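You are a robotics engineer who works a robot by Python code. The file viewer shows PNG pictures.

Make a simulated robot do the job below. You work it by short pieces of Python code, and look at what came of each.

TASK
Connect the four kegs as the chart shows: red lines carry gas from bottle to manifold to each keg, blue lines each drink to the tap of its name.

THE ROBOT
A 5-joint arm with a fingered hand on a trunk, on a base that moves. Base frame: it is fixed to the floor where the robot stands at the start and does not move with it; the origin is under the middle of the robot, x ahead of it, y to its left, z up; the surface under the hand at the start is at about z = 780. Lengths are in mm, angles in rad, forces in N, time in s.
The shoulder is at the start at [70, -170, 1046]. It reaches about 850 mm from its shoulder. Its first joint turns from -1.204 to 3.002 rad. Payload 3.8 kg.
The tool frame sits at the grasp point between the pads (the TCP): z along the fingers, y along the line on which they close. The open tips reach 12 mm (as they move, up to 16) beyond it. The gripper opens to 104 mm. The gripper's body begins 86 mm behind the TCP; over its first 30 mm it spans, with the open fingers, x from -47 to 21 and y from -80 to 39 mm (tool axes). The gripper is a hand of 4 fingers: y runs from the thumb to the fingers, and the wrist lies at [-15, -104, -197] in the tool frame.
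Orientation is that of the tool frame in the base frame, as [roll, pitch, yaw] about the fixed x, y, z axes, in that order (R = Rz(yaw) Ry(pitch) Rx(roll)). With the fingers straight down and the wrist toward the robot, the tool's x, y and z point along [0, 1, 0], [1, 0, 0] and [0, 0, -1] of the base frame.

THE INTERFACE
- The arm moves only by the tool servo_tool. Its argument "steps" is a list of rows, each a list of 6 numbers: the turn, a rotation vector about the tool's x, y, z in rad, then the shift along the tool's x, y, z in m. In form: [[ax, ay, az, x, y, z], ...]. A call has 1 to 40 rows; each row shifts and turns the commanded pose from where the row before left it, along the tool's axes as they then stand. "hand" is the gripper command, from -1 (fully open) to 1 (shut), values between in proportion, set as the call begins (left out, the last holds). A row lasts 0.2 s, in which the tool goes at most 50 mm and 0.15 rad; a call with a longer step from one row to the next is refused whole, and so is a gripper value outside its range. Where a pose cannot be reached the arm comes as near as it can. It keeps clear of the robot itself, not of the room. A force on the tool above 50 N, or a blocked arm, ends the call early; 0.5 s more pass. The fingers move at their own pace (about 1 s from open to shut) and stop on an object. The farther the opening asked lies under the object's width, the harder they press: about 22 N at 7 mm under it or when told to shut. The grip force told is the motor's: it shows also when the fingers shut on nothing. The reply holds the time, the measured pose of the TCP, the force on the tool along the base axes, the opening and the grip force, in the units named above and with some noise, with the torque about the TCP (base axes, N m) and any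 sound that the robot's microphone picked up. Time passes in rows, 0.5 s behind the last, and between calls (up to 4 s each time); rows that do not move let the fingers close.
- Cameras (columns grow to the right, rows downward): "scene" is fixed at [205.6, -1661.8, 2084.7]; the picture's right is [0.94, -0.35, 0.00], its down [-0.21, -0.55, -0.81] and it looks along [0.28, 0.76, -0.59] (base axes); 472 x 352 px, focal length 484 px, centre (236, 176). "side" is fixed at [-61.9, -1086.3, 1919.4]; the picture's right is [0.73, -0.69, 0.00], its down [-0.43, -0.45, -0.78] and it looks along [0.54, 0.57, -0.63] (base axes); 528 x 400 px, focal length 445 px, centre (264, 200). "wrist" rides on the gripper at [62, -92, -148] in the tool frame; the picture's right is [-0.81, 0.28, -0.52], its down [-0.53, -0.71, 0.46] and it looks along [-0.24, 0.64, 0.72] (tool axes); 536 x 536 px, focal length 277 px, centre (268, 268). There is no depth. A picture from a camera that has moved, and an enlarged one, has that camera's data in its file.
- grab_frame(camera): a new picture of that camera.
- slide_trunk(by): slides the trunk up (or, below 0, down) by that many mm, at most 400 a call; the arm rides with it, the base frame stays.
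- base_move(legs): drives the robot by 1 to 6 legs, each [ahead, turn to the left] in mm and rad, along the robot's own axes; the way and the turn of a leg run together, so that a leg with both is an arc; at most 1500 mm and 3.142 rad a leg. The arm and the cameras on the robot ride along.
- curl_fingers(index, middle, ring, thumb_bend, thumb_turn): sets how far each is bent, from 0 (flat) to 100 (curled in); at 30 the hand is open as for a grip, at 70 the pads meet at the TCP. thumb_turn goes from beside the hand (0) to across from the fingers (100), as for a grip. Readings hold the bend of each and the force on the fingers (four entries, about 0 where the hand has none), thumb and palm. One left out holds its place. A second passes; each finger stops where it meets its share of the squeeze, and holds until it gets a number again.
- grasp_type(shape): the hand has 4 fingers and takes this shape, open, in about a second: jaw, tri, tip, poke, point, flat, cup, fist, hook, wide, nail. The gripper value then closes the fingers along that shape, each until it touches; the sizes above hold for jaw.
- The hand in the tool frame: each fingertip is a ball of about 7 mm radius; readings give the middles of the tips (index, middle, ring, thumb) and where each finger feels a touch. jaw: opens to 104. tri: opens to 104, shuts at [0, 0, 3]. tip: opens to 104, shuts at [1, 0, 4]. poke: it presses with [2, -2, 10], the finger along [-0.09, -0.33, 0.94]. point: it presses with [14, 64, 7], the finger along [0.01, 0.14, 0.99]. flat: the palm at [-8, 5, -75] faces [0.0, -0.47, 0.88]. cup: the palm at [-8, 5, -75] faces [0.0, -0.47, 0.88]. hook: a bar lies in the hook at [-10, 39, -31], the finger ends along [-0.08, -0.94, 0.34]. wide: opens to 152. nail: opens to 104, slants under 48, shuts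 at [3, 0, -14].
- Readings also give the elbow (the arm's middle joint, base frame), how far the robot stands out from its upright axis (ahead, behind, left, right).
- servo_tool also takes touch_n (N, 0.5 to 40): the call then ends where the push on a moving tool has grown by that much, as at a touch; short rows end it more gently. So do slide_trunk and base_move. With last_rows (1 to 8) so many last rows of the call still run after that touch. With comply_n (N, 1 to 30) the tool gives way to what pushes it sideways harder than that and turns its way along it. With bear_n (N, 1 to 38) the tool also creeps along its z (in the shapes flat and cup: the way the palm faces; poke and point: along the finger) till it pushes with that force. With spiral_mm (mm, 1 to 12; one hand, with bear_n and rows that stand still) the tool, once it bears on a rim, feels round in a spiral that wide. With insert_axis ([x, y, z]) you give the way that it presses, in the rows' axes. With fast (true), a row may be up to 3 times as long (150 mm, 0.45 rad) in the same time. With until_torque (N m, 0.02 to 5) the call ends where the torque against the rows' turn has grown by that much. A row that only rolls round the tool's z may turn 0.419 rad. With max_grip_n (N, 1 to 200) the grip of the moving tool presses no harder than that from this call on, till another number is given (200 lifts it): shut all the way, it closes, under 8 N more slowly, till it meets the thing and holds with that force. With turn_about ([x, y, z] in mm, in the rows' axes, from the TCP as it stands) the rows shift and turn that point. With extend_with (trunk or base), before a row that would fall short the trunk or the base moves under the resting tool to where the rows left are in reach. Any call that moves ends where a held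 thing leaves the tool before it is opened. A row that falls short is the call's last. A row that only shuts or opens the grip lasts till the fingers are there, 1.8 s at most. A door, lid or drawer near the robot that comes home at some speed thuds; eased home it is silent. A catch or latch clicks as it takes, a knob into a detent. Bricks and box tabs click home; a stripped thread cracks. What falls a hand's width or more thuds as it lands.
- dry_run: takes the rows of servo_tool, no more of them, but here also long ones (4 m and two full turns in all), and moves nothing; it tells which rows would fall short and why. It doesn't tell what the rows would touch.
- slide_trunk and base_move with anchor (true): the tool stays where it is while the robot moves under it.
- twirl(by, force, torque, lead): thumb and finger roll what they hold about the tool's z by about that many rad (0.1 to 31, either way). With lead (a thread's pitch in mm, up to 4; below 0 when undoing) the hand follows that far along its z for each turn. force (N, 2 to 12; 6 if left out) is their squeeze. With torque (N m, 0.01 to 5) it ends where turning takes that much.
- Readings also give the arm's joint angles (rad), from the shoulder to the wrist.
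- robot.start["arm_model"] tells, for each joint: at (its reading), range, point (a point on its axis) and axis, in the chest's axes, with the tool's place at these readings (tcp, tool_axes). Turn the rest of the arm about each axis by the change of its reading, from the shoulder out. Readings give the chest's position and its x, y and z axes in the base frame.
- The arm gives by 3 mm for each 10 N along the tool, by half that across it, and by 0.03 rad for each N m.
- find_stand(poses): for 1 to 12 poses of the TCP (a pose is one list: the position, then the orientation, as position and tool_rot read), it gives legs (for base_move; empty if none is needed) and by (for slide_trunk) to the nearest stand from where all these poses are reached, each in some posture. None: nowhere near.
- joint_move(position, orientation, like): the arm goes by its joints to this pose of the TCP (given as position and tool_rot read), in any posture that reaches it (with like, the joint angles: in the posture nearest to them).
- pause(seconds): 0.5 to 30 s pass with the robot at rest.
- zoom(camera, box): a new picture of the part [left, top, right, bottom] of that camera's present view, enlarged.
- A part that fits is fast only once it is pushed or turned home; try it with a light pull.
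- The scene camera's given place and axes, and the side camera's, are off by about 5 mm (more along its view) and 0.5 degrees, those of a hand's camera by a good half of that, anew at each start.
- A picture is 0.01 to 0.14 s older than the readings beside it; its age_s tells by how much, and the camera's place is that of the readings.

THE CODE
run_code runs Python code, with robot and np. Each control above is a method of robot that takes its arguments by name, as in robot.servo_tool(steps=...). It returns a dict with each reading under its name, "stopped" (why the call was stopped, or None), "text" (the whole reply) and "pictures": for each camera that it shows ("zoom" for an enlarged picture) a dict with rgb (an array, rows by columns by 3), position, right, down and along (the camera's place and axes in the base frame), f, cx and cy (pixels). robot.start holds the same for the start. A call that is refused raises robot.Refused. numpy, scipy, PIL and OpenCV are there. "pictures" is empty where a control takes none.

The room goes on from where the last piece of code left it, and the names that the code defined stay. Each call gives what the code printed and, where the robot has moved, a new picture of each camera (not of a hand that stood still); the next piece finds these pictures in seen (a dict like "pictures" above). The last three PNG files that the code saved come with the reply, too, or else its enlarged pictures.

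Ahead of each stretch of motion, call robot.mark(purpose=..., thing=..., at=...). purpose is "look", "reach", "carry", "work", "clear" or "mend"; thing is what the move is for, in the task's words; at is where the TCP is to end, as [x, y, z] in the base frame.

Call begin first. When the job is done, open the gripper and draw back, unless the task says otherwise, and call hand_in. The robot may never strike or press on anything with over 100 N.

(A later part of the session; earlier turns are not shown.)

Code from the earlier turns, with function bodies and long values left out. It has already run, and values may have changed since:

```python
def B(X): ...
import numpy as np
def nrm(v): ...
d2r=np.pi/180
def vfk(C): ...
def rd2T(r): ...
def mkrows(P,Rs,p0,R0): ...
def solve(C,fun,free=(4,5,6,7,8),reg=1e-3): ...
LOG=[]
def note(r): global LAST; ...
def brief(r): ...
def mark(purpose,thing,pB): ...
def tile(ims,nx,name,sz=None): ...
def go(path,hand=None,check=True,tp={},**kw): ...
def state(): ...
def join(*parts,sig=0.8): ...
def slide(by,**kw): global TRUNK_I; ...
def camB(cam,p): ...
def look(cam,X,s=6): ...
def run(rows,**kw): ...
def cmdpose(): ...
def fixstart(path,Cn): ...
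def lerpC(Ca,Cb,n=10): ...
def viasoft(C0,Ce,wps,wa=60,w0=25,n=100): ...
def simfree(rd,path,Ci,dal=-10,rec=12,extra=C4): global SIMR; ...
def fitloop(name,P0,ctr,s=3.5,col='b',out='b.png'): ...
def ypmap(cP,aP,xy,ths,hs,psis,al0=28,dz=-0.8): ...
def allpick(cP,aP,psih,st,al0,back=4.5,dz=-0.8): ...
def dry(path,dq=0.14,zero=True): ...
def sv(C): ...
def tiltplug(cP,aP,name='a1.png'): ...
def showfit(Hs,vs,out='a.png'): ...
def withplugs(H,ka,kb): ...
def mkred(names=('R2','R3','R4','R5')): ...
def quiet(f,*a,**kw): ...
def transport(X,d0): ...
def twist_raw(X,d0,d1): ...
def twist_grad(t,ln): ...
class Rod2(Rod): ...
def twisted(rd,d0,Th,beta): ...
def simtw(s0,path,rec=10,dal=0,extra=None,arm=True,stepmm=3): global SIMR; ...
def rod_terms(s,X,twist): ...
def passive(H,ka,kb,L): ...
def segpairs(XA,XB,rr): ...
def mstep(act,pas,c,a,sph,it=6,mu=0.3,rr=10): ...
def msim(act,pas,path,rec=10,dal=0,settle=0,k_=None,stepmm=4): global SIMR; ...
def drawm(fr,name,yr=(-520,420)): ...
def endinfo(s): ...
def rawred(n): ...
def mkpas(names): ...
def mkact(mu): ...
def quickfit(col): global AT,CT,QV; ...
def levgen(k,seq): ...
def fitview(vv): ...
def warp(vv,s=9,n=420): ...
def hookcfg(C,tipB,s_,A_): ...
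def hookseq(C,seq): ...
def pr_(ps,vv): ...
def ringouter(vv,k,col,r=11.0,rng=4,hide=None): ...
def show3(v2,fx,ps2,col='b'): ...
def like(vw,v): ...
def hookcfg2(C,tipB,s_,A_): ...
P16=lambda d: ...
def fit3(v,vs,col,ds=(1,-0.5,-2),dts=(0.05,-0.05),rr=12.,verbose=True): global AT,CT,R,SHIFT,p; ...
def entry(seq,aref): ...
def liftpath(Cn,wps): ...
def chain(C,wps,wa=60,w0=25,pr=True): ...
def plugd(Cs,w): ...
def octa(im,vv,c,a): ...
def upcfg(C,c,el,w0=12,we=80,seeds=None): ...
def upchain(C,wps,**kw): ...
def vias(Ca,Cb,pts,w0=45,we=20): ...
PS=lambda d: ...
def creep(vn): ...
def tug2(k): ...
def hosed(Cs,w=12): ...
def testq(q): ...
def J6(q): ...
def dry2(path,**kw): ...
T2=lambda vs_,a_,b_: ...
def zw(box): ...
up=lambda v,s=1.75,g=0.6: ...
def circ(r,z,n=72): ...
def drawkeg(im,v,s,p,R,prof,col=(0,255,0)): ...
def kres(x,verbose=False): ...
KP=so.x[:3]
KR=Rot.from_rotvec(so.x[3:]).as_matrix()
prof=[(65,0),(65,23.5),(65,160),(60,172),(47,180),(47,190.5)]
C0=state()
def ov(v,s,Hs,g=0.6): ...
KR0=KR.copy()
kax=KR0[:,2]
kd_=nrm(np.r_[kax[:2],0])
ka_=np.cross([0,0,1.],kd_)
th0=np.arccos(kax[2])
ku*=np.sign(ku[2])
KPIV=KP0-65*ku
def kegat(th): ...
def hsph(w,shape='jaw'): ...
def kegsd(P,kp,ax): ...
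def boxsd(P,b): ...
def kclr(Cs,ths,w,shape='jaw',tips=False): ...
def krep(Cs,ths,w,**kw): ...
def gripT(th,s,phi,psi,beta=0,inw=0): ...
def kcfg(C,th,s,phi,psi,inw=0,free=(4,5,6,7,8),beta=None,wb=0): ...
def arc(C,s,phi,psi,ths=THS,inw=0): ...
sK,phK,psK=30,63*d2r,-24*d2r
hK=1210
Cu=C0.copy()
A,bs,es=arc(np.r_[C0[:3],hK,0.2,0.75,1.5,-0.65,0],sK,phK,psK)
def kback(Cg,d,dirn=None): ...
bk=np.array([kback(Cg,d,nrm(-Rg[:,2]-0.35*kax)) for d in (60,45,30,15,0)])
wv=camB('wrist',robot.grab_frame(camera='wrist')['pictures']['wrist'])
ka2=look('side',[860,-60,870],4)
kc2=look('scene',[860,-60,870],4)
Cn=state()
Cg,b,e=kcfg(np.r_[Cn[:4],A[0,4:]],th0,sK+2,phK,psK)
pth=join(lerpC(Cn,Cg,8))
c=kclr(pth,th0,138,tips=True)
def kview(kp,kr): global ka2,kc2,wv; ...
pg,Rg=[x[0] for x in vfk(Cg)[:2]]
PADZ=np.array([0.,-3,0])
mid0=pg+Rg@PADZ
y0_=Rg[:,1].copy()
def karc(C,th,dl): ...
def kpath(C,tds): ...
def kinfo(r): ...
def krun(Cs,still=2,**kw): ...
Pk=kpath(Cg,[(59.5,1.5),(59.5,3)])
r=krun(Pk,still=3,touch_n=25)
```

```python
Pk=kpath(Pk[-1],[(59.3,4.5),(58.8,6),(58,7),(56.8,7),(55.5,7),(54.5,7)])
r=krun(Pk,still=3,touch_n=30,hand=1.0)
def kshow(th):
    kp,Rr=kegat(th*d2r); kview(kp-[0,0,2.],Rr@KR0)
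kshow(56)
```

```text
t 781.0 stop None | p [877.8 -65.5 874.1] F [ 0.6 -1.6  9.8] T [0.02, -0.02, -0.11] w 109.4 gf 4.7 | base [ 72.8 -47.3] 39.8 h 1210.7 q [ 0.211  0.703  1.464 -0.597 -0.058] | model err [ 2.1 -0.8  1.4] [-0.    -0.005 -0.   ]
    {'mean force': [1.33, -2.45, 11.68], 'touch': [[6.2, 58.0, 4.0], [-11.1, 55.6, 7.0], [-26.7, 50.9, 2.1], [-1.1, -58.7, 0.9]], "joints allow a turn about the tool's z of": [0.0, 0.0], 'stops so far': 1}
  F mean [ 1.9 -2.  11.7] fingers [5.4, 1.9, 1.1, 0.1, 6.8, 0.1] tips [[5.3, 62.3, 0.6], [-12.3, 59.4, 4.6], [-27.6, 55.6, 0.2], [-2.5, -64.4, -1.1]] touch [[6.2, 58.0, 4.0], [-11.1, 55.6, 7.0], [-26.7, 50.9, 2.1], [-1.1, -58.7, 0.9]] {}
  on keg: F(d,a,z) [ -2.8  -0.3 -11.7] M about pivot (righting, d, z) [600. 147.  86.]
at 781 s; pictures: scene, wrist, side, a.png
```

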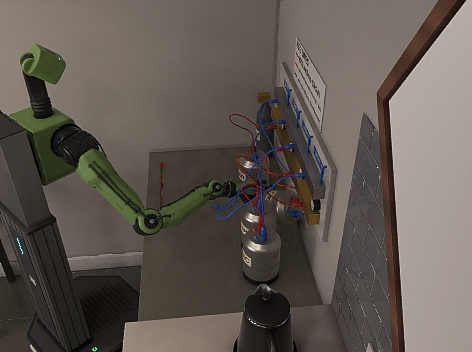

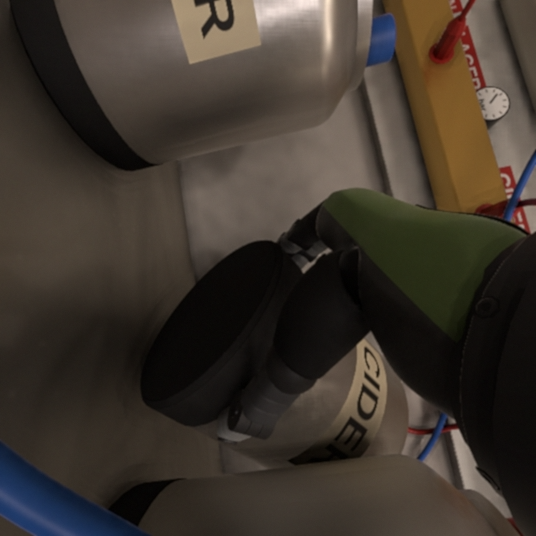

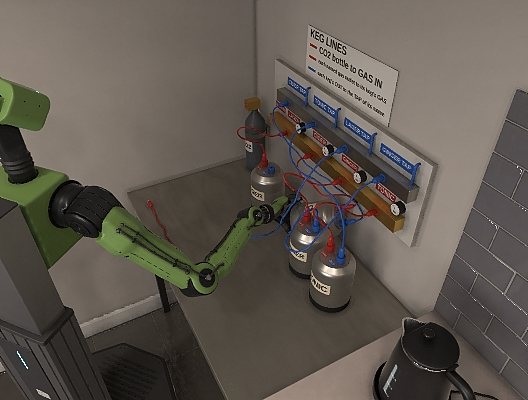

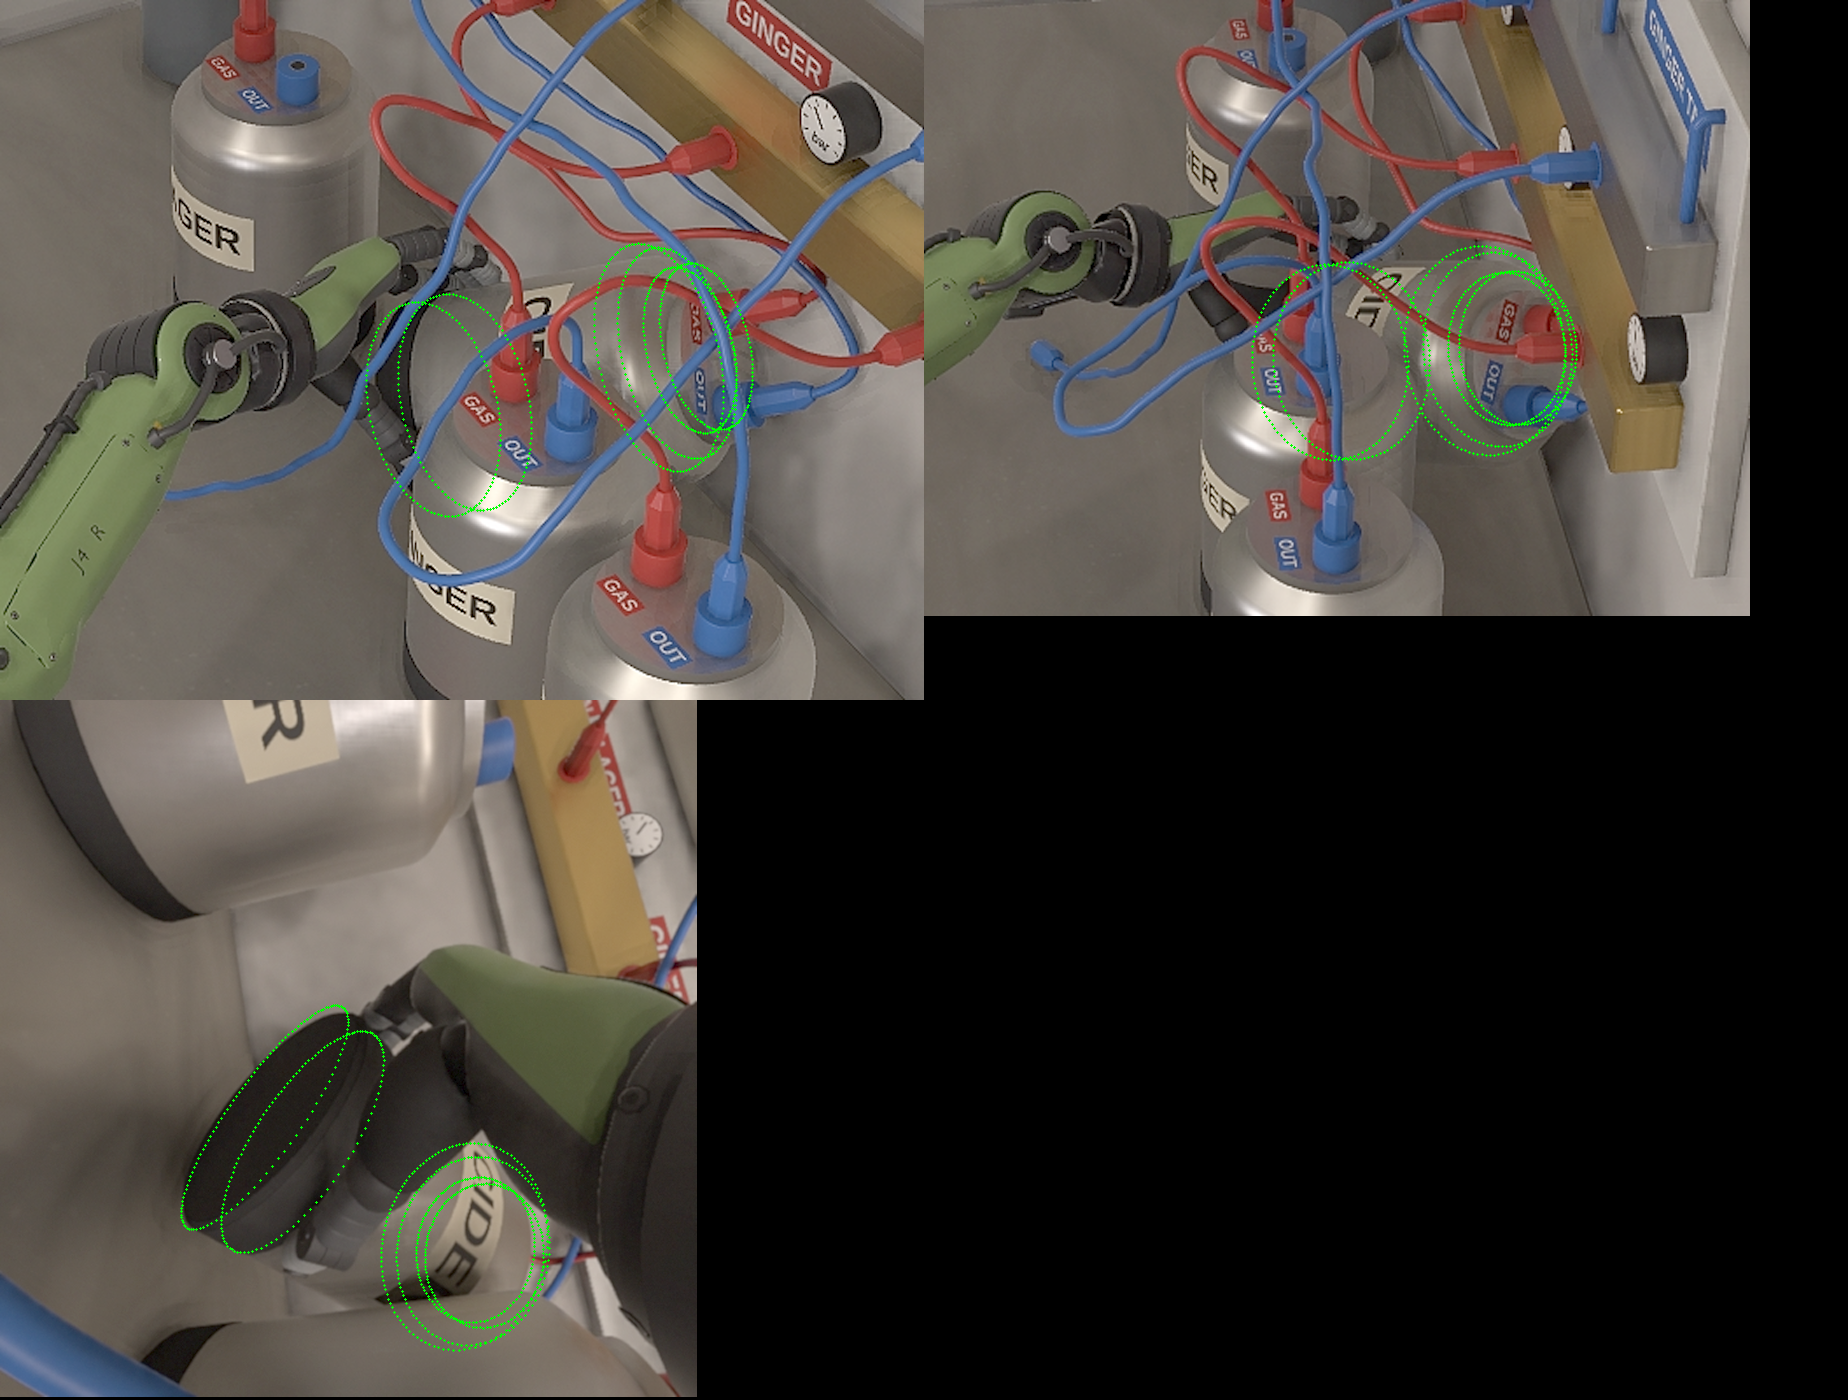

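```python
Pk=kpath(Pk[-1],[(54.5,10),(54.3,13),(54,16)])
r=krun(Pk,still=2,touch_n=25)
def kfr(r,th):
    kp,Rr=kegat(th*d2r); p=rd2T(r)[0]; F=-B(r.get('mean force',r['ft_force'])); ax=Rr@kax; u=Rr@ku
    print('  TCP s,u,a',np.round([(p-kp)@ax,(p-kp)@u,(p-kp)@ka_],1),'T,P',np.round([-F@ax,-F@u],1))
kfr(r,59.5); kshow(59.5)
```

```text
t 782.2 stop None | p [877.8 -63.9 871.1] F [-3.7  1.5 17.6] T [0.1, -0.1, -0.15] w 108.5 gf 5.3 | base [ 70.8 -48.2] 39.83 h 1210.2 q [ 0.215  0.698  1.443 -0.571 -0.065] | model err [1.6 1.1 2.3] [ 0.002 -0.001  0.002]
    {'mean force': [-2.09, 0.14, 18.45], 'touch': [[5.5, 51.2, -12.4], [-10.8, 57.2, 5.2], [-28.0, 52.2, 1.5], [-2.3, -58.8, 1.3]], "joints allow a turn about the tool's z of": [0.0, 0.0], 'stops so far': 1}
  F mean [-2.1 -0.4 18.4] fingers [8.8, 2.6, 2.2, 0.1, 8.7, 0.1] tips [[2.7, 62.7, 1.0], [-11.7, 60.5, 2.4], [-27.9, 57.1, -0.1], [-4.8, -64.1, 0.1]] touch [[5.5, 51.2, -12.4], [-10.8, 57.2, 5.2], [-28.0, 52.2, 1.5], [-2.3, -58.8, 1.3]] {}
  on keg: F(d,a,z) [  0.9   1.9 -18.4] M about pivot (righting, d, z) [515. -97. 105.]
  TCP s,u,a [ 21.2  28.9 -11.2] T,P [ 8.6 16.4]
at 782 s; pictures: scene, wrist, side, a.png
```

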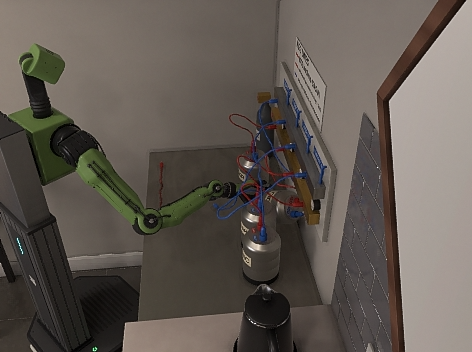

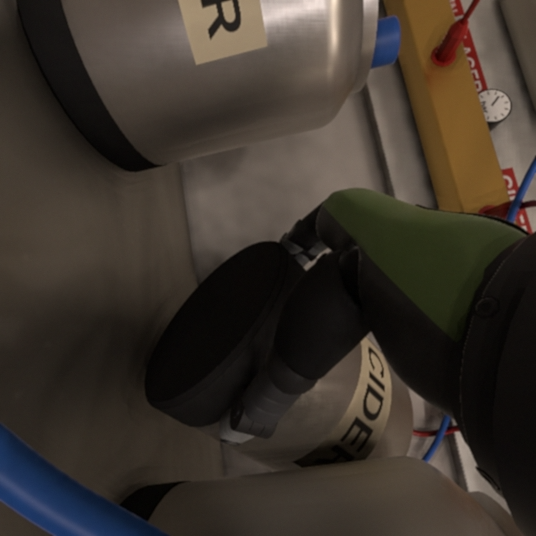

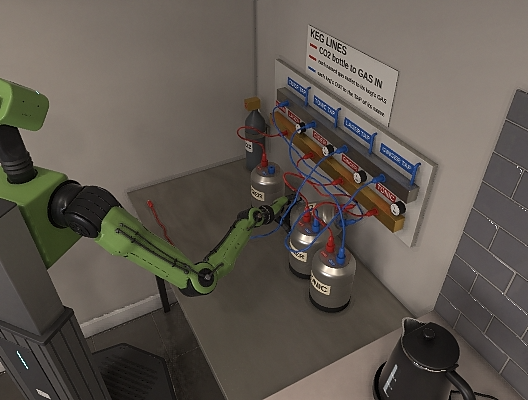

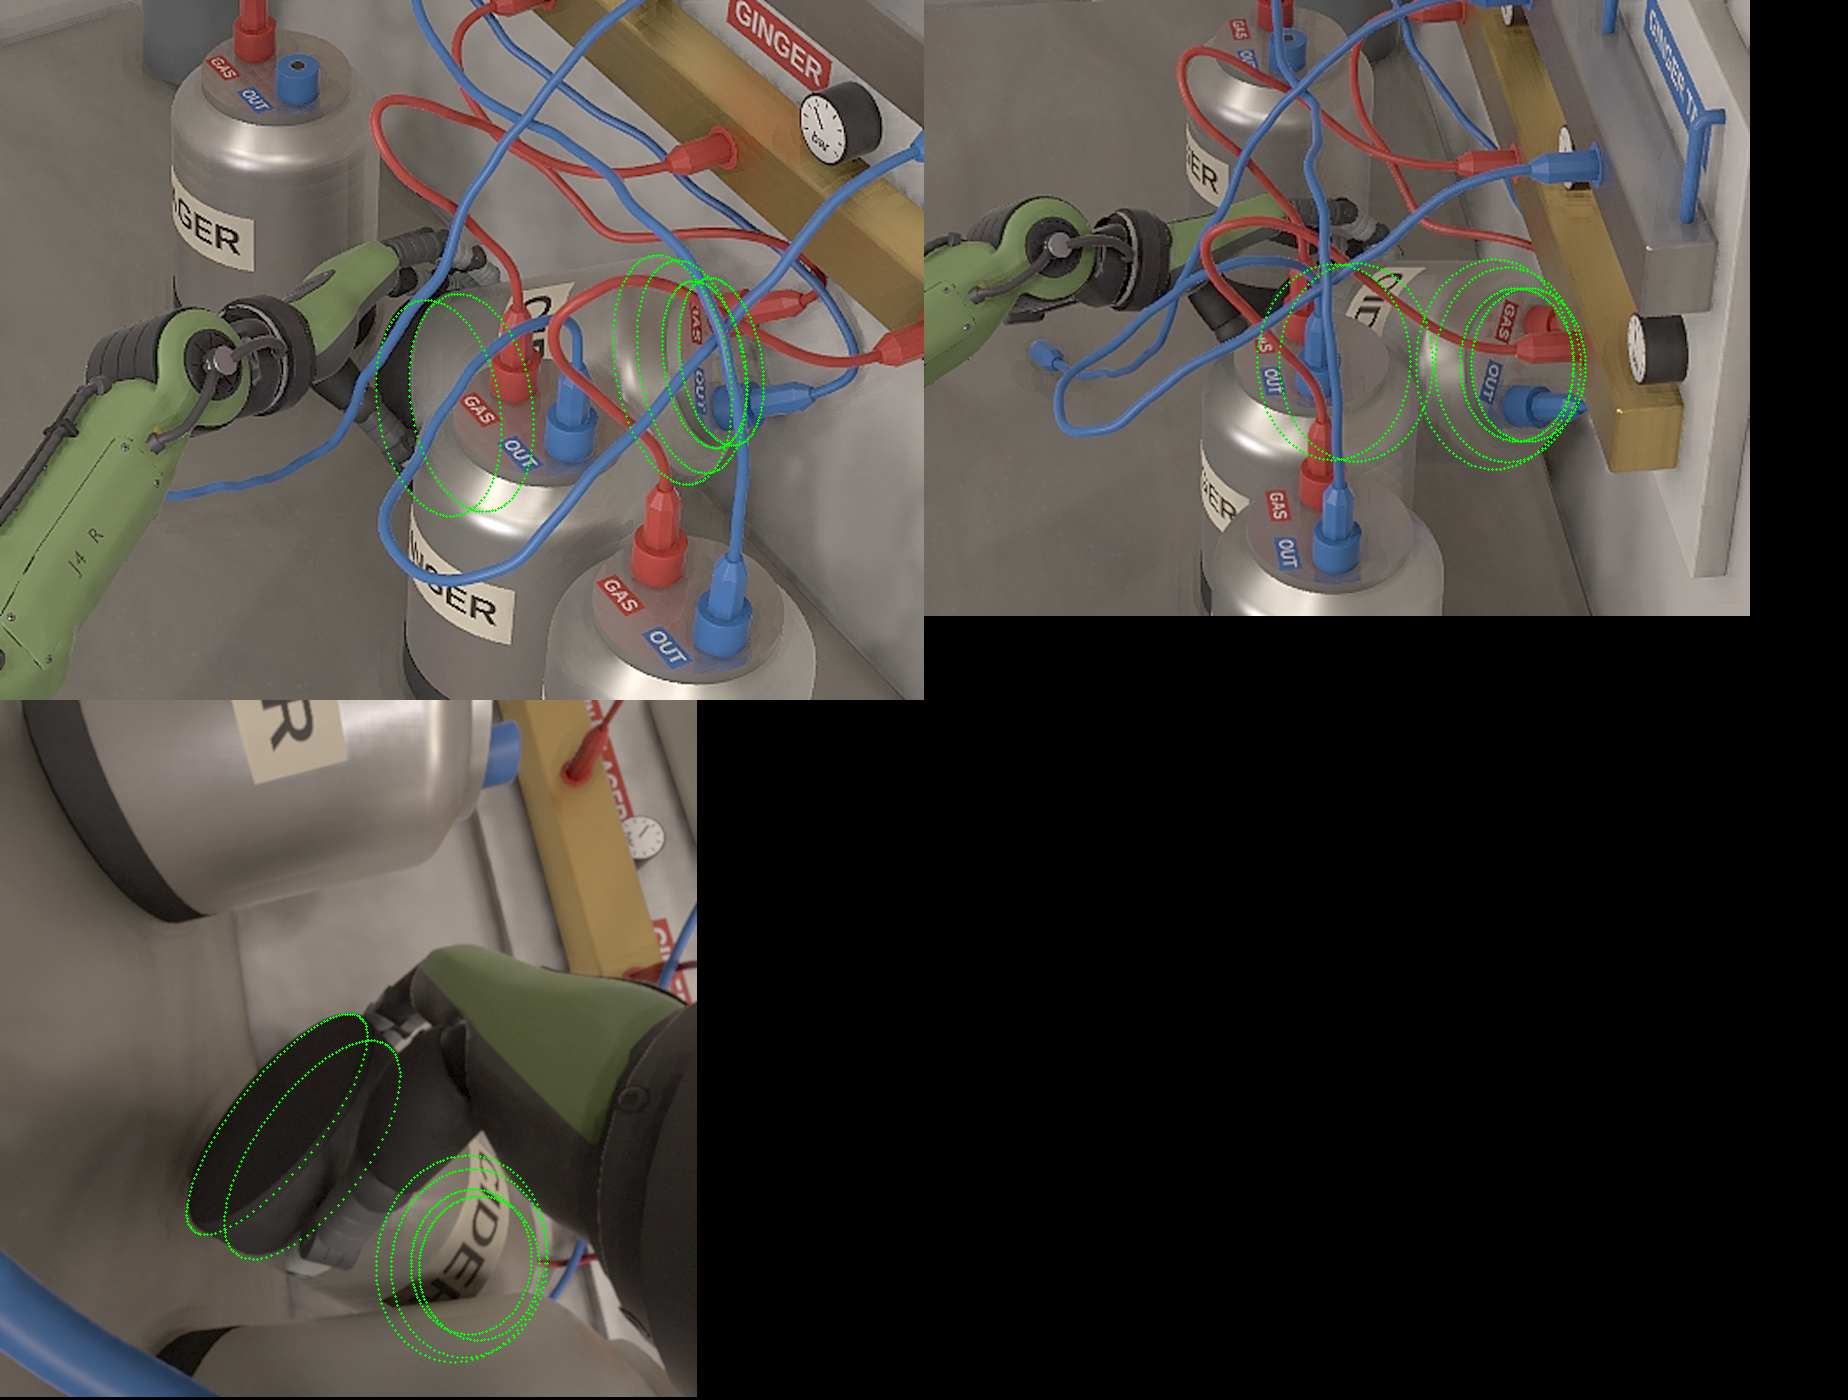

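```python
rows_=[]
for i,r_ in enumerate(LOG):
    if 'fingertips' not in r_: continue
    p,R=rd2T(r_); F=R.T@B(r_.get('mean force',r_['ft_force']))
    if abs(F[0])>7: rows_.append((i,r_['time_s'],*F.round(1),r_['fingertips'][0][0],r_['fingertips'][3][0],r_['gripper_force']))
rows_.sort(key=lambda t:t[2])
for t in rows_[:14]+rows_[14:-14:6]+rows_[-14:]: print([float(x) for x in t])
for r_ in LOG[-4:]:
    p,R=rd2T(r_); print((R.T@B(r_.get('mean force',r_['ft_force']))).round(1),r_['bend'],r_['fingertips'])
```

```text
[29.0, 102.2, -19.0, -1.7, -14.6, 1.7, -11.8, 22.4]
[23.0, 92.6, -15.9, 0.0, -4.1, 3.0, -7.3, 22.0]
[14.0, 62.7, -15.2, 2.0, -6.4, 1.4, -0.9, 22.3]
[28.0, 100.8, -15.1, -1.2, -11.9, 0.9, -7.0, 22.1]
[253.0, 751.6, -15.0, 3.3, -5.6, 1.0, -0.7, 21.8]
[140.0, 408.3, -14.6, 4.8, -13.5, 1.8, -7.8, 22.0]
[141.0, 409.0, -14.1, 5.0, -13.9, 1.8, -7.8, 21.8]
[184.0, 527.2, -13.5, 2.2, -7.0, 1.1, -1.0, 22.0]
[159.0, 447.7, -13.1, 6.8, -4.4, -0.3, -0.4, 22.2]
[185.0, 528.0, -12.7, 3.2, -4.8, 0.9, 0.9, 22.6]
[218.0, 653.3, -12.7, 5.7, -6.2, 1.3, 0.1, 22.0]
[116.0, 350.0, -12.2, 5.8, -2.8, 1.2, -6.0, 22.1]
[231.0, 689.9, -12.1, 4.8, -5.1, -0.4, -2.0, 21.7]
[265.0, 782.2, -11.8, 4.9, -13.5, 2.7, -4.8, 5.3]
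[139.0, 407.5, -11.6, 4.3, -9.8, 1.8, -6.8, 22.3]
[115.0, 348.1, -10.1, 4.5, -6.8, 1.2, -4.8, 21.4]
[264.0, 781.0, -9.9, 3.6, -5.8, 5.3, -2.5, 4.7]
[102.0, 317.3, -9.7, 2.5, -5.8, 0.8, 0.4, 22.6]
[35.0, 109.5, -9.6, 3.9, -5.9, 1.5, -1.1, 22.2]
[125.0, 375.1, -9.4, 5.4, -6.7, 1.1, -1.5, 21.7]
[236.0, 700.3, -9.4, 2.5, -7.3, 2.1, -1.8, 22.1]
[81.0, 261.1, -9.2, 3.9, -8.6, 0.8, -1.6, 22.2]
[230.0, 689.1, -9.2, 4.0, -8.2, -0.4, -2.4, 22.0]
[34.0, 108.5, -9.0, 3.7, -6.7, 1.5, -0.3, 22.1]
[183.0, 525.4, -8.6, -0.6, -4.7, 1.1, -0.5, 21.8]
[172.0, 484.2, -7.9, 6.3, -4.6, 1.1, -4.3, 21.7]
[24.0, 93.5, -7.3, 0.8, 3.1, 3.0, -7.3, 22.2]
[138.0, 406.8, -7.3, 2.5, -10.3, 0.7, -5.7, 22.5]
[82.0, 262.9, 7.0, -0.1, 7.4, 0.8, 1.2, 22.0]
[-0.2  0.9 -1.2] [28.0, 30.0, 33.0, 21.0, 97.0] [[6.2, 60.8, 1.4], [-11.4, 59.5, 3.9], [-27.0, 55.6, 0.7], [-0.1, -66.1, -0.3]]
[-1.7  4.4 -5.5] [28.0, 30.0, 33.0, 18.0, 97.0] [[6.2, 60.8, 1.4], [-11.4, 59.5, 3.9], [-27.0, 55.6, 0.7], [-0.1, -66.1, -0.3]]
[-9.9  3.6 -5.8] [28.0, 29.0, 33.0, 21.0, 98.0] [[5.3, 62.3, 0.6], [-12.3, 59.4, 4.6], [-27.6, 55.6, 0.2], [-2.5, -64.4, -1.1]]
[-11.8   4.9 -13.5] [26.0, 29.0, 32.0, 38.0, 99.0] [[2.7, 62.7, 1.0], [-11.7, 60.5, 2.4], [-27.9, 57.1, -0.1], [-4.8, -64.1, 0.1]]
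at 782 s; pictures: none, as the robot has not moved
```

```python
Pk=kpath(Pk[-1],[(52,17),(49.5,18),(47,19)])
r=krun(Pk,still=2,touch_n=25)
kfr(r,59.5); kshow(59.5)
```

```text
t 783.5 stop None | p [872.9 -61.  868.3] F [ 1.1 -3.2 21.6] T [0.25, -0.2, -0.33] w 108.2 gf 5.1 | base [ 70.7 -48.9] 39.79 h 1210.6 q [ 0.213  0.682  1.447 -0.569 -0.122] | model err [ 0.4 -0.3  3.2] [ 0.001 -0.005  0.   ]
    {'mean force': [0.29, -4.05, 21.97], 'touch': [[4.9, 52.1, -12.2], [-11.6, 57.8, 5.7], [-28.2, 52.4, 1.6], [-5.2, -59.3, 0.5]], "joints allow a turn about the tool's z of": [0.0, 0.0], 'stops so far': 1}
  F mean [ 1.3 -3.8 22. ] fingers [10.1, 4.5, 2.2, 0.0, 10.1, 0.0] tips [[2.5, 64.6, 0.3], [-13.0, 62.7, 2.8], [-28.5, 56.9, 0.1], [-7.1, -64.4, -1.0]] touch [[4.9, 52.1, -12.2], [-11.6, 57.8, 5.7], [-28.2, 52.4, 1.6], [-5.2, -59.3, 0.5]] {}
  on keg: F(d,a,z) [ -3.9   1.2 -22. ] M about pivot (righting, d, z) [1261.  -92.  236.]
  TCP s,u,a [ 15.3  29.1 -13.4] T,P [14.5 17. ]
at 784 s; pictures: scene, wrist, side, a.png
```

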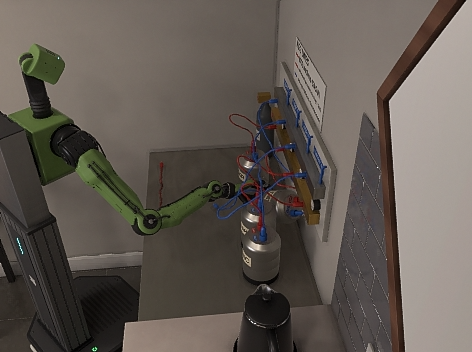

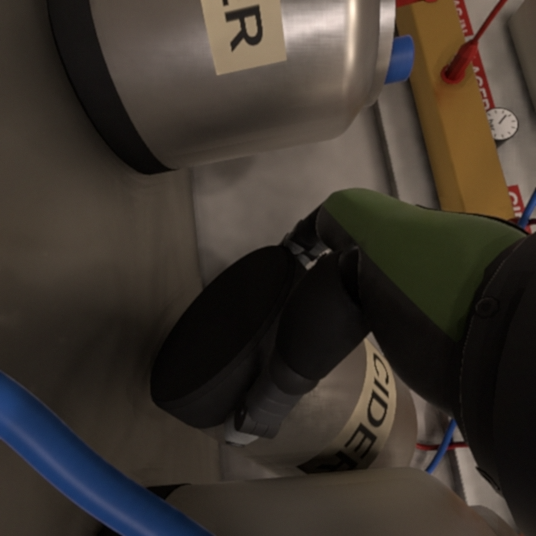

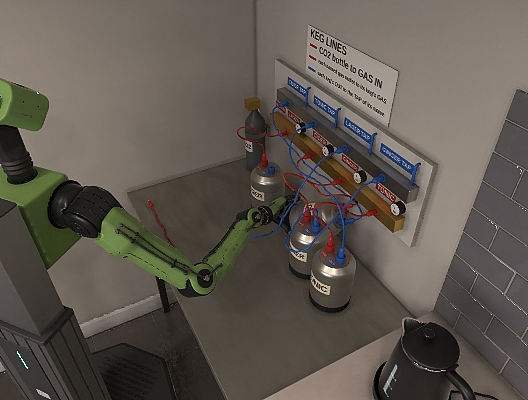

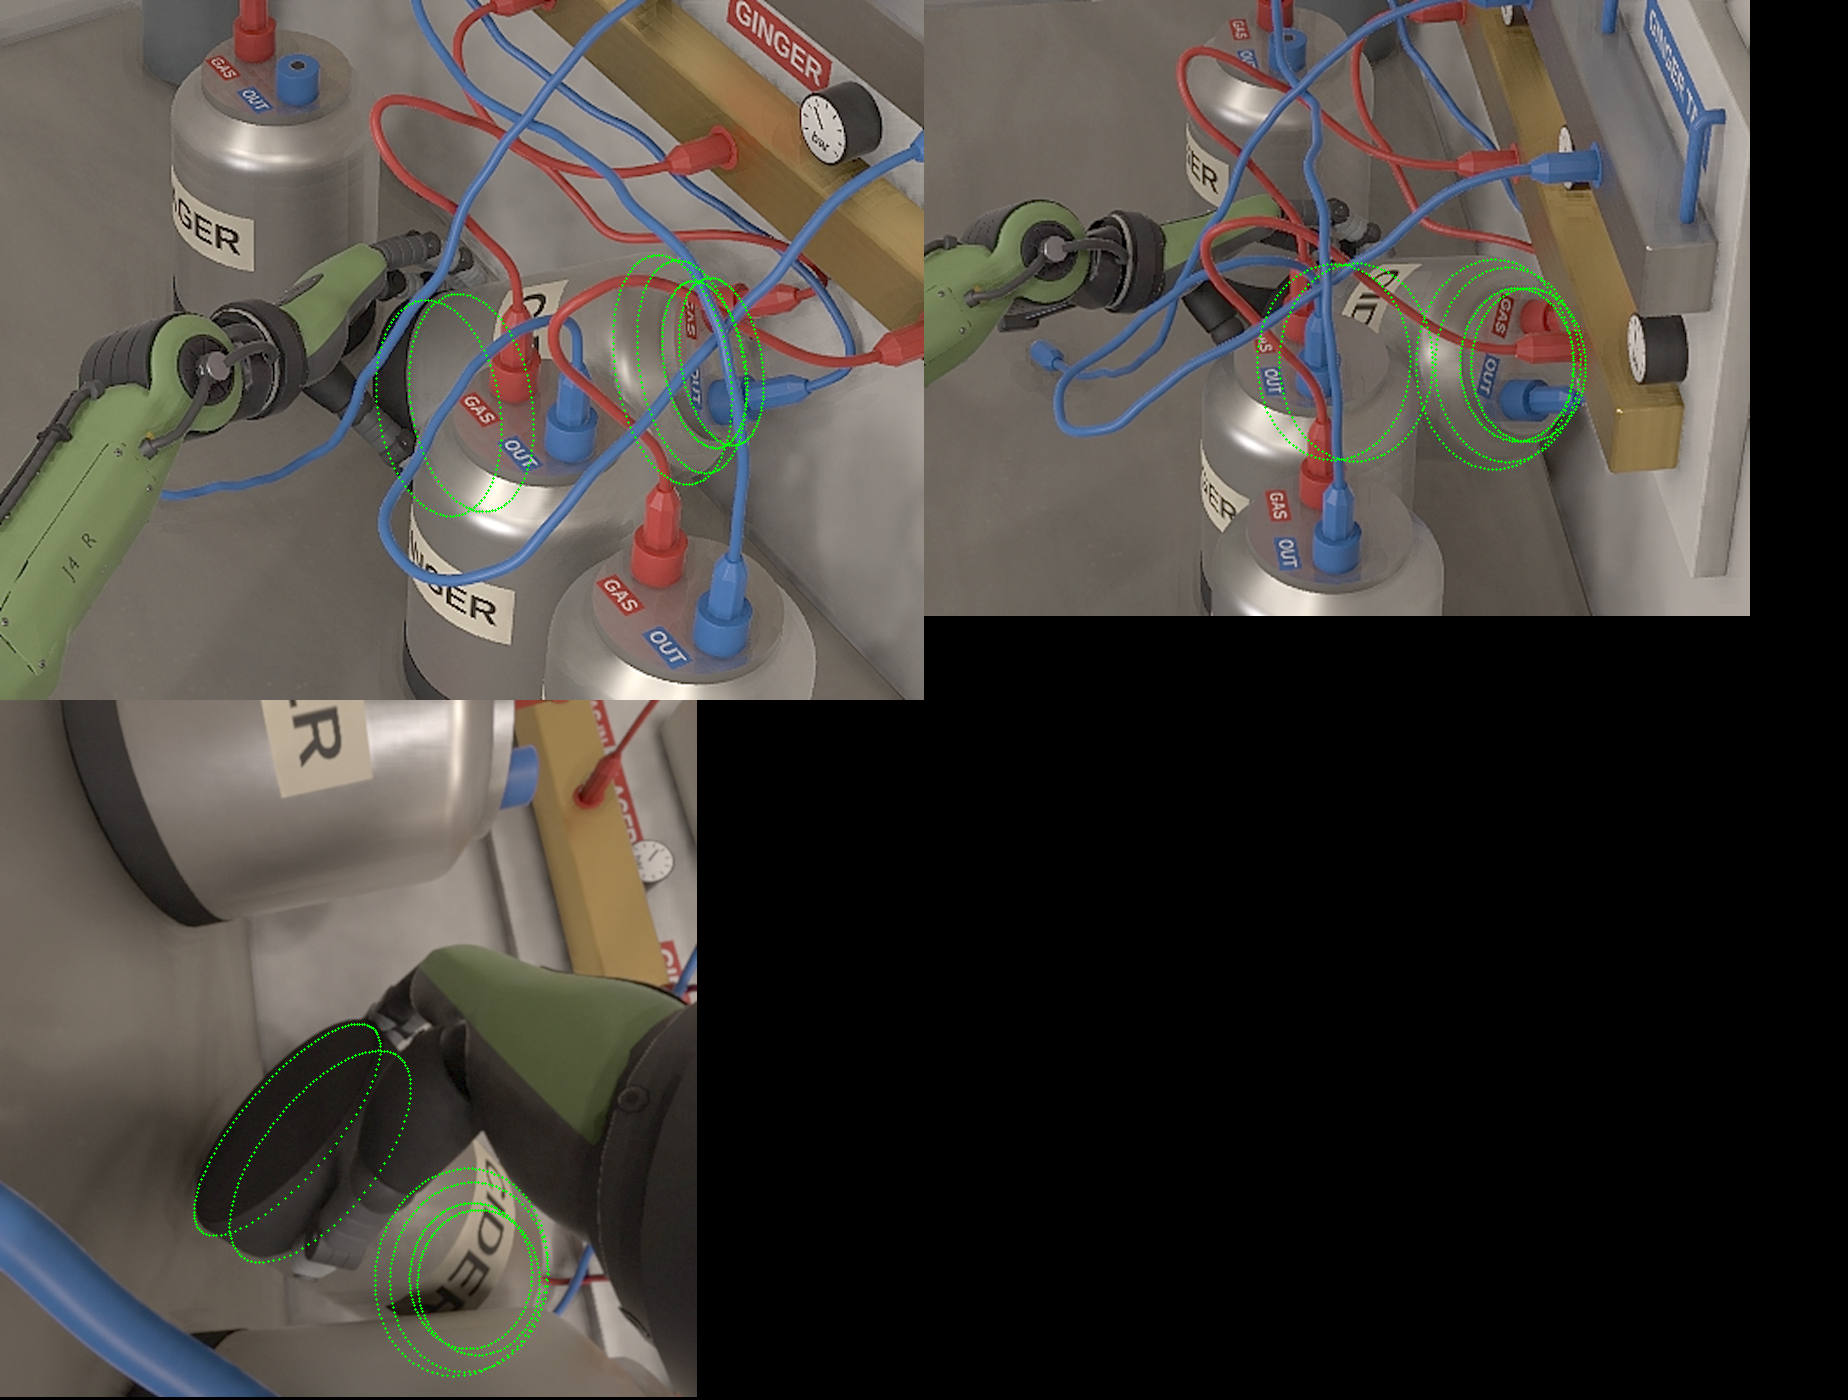

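```python
Pk=kpath(Pk[-1],[(44.5,19.5),(42,20),(39.5,20),(37,20)])
r=krun(Pk,still=2,touch_n=20)
kfr(r,45); kshow(45)
```

```text
t 785.2 stop None | p [867.2 -49.8 859.8] F [-1.6 -1.4 21.9] T [0.06, -0.16, -0.16] w 108.8 gf 5.1 | base [ 69.8 -47.3] 39.83 h 1209.3 q [ 0.215  0.649  1.454 -0.581 -0.229] | model err [ 2.2 -1.6  3.5] [-0.001 -0.005 -0.   ]
    {'mean force': [-3.05, -1.99, 22.78], 'touch': [[5.1, 52.0, -12.7], [-13.1, 59.0, 4.2], [-28.0, 53.4, 2.0], [-5.8, -60.0, 0.5]], "joints allow a turn about the tool's z of": [0.0, 0.0], 'stops so far': 1}
  F mean [-2.4 -2.7 22.8] fingers [9.2, 4.2, 2.6, 0.0, 12.5, 0.1] tips [[2.5, 64.6, 0.3], [-13.6, 62.4, 3.4], [-28.5, 56.9, 0.1], [-8.0, -65.2, -2.1]] touch [[5.1, 52.0, -12.7], [-13.1, 59.0, 4.2], [-28.0, 53.4, 2.0], [-5.8, -60.0, 0.5]] {}
  on keg: F(d,a,z) [ -0.7   3.6 -22.8] M about pivot (righting, d, z) [1125. -198.  -16.]
  TCP s,u,a [ 23.6  25.  -11.4] T,P [16.6 15.6]
at 785 s; pictures: scene, wrist, side, a.png
```

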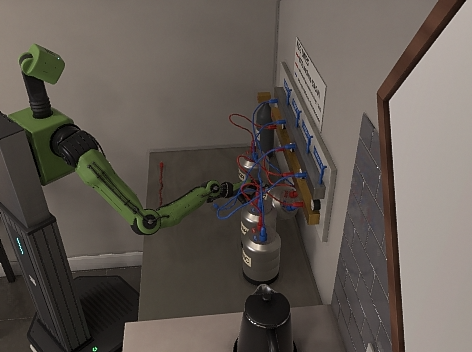

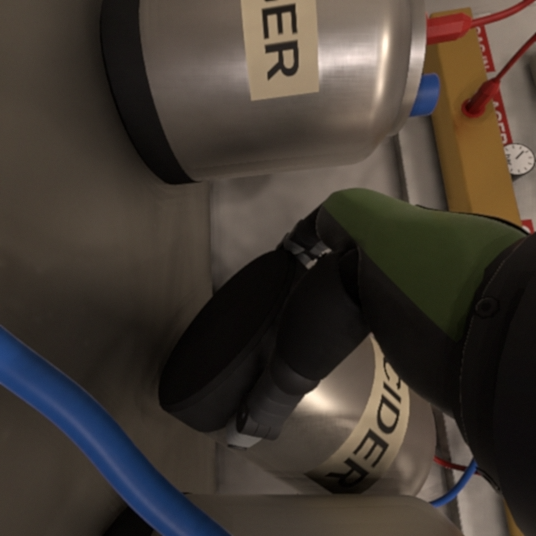

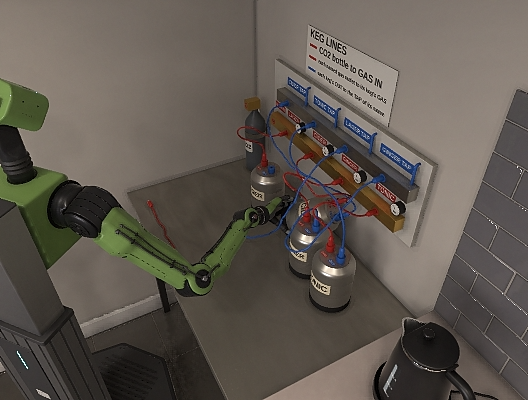

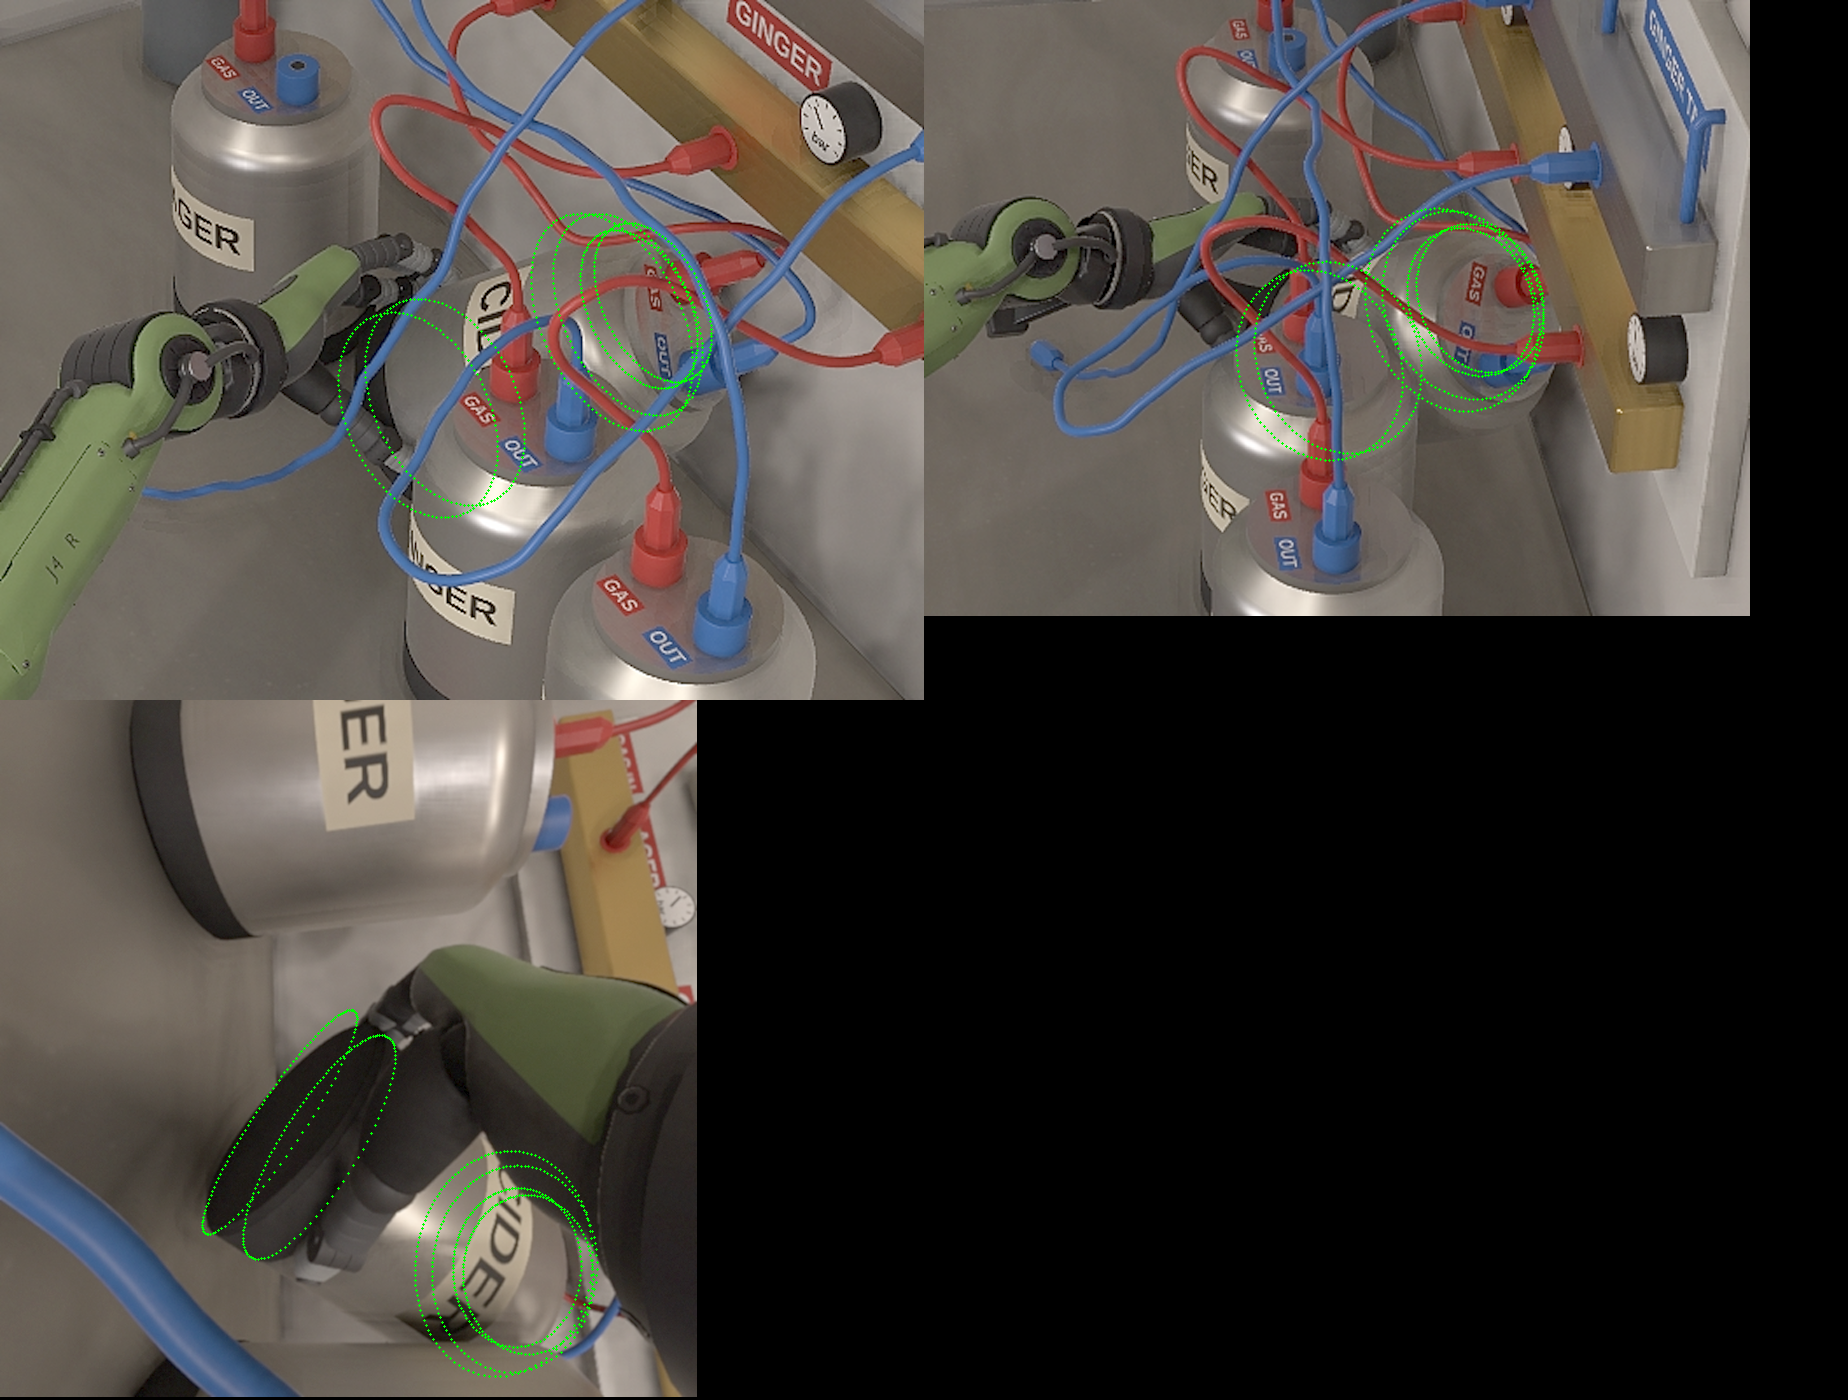

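```python
Pk=kpath(Pk[-1],[(34.5,19.5),(32,19),(29.5,18),(27,17)])
r=krun(Pk,still=2,touch_n=20)
kfr(r,38); kshow(38)
```

```text
t 786.5 stop None | p [858.  -38.5 851.7] F [-5.4  2.2 16.9] T [-0.09, -0.12, -0.11] w 108.5 gf 5.4 | base [ 69.6 -47.7] 39.83 h 1209.4 q [ 0.216  0.613  1.468 -0.613 -0.332] | model err [ 2.5 -0.6  4. ] [ 0.    -0.005 -0.001]
    {'mean force': [-4.24, 3.19, 16.98], 'touch': [[5.2, 58.7, 2.8], [-12.7, 58.7, 5.0], [-27.8, 54.1, 2.1], [-6.4, -61.4, 0.2]], "joints allow a turn about the tool's z of": [0.0, 0.0], 'stops so far': 1}
  F mean [-4.9  2.  17. ] fingers [6.8, 4.1, 3.4, 0.0, 12.7, 0.0] tips [[4.1, 63.6, 1.3], [-13.6, 62.4, 3.4], [-27.6, 58.0, -1.7], [-6.9, -64.8, -2.4]] touch [[5.2, 58.7, 2.8], [-12.7, 58.7, 5.0], [-27.8, 54.1, 2.1], [-6.4, -61.4, 0.2]] {}
  on keg: F(d,a,z) [  4.5   2.8 -17. ] M about pivot (righting, d, z) [590. -73.  -5.]
  TCP s,u,a [ 19.  28. -12.] T,P [10.6 14. ]
at 787 s; pictures: scene, wrist, side, a.png
```

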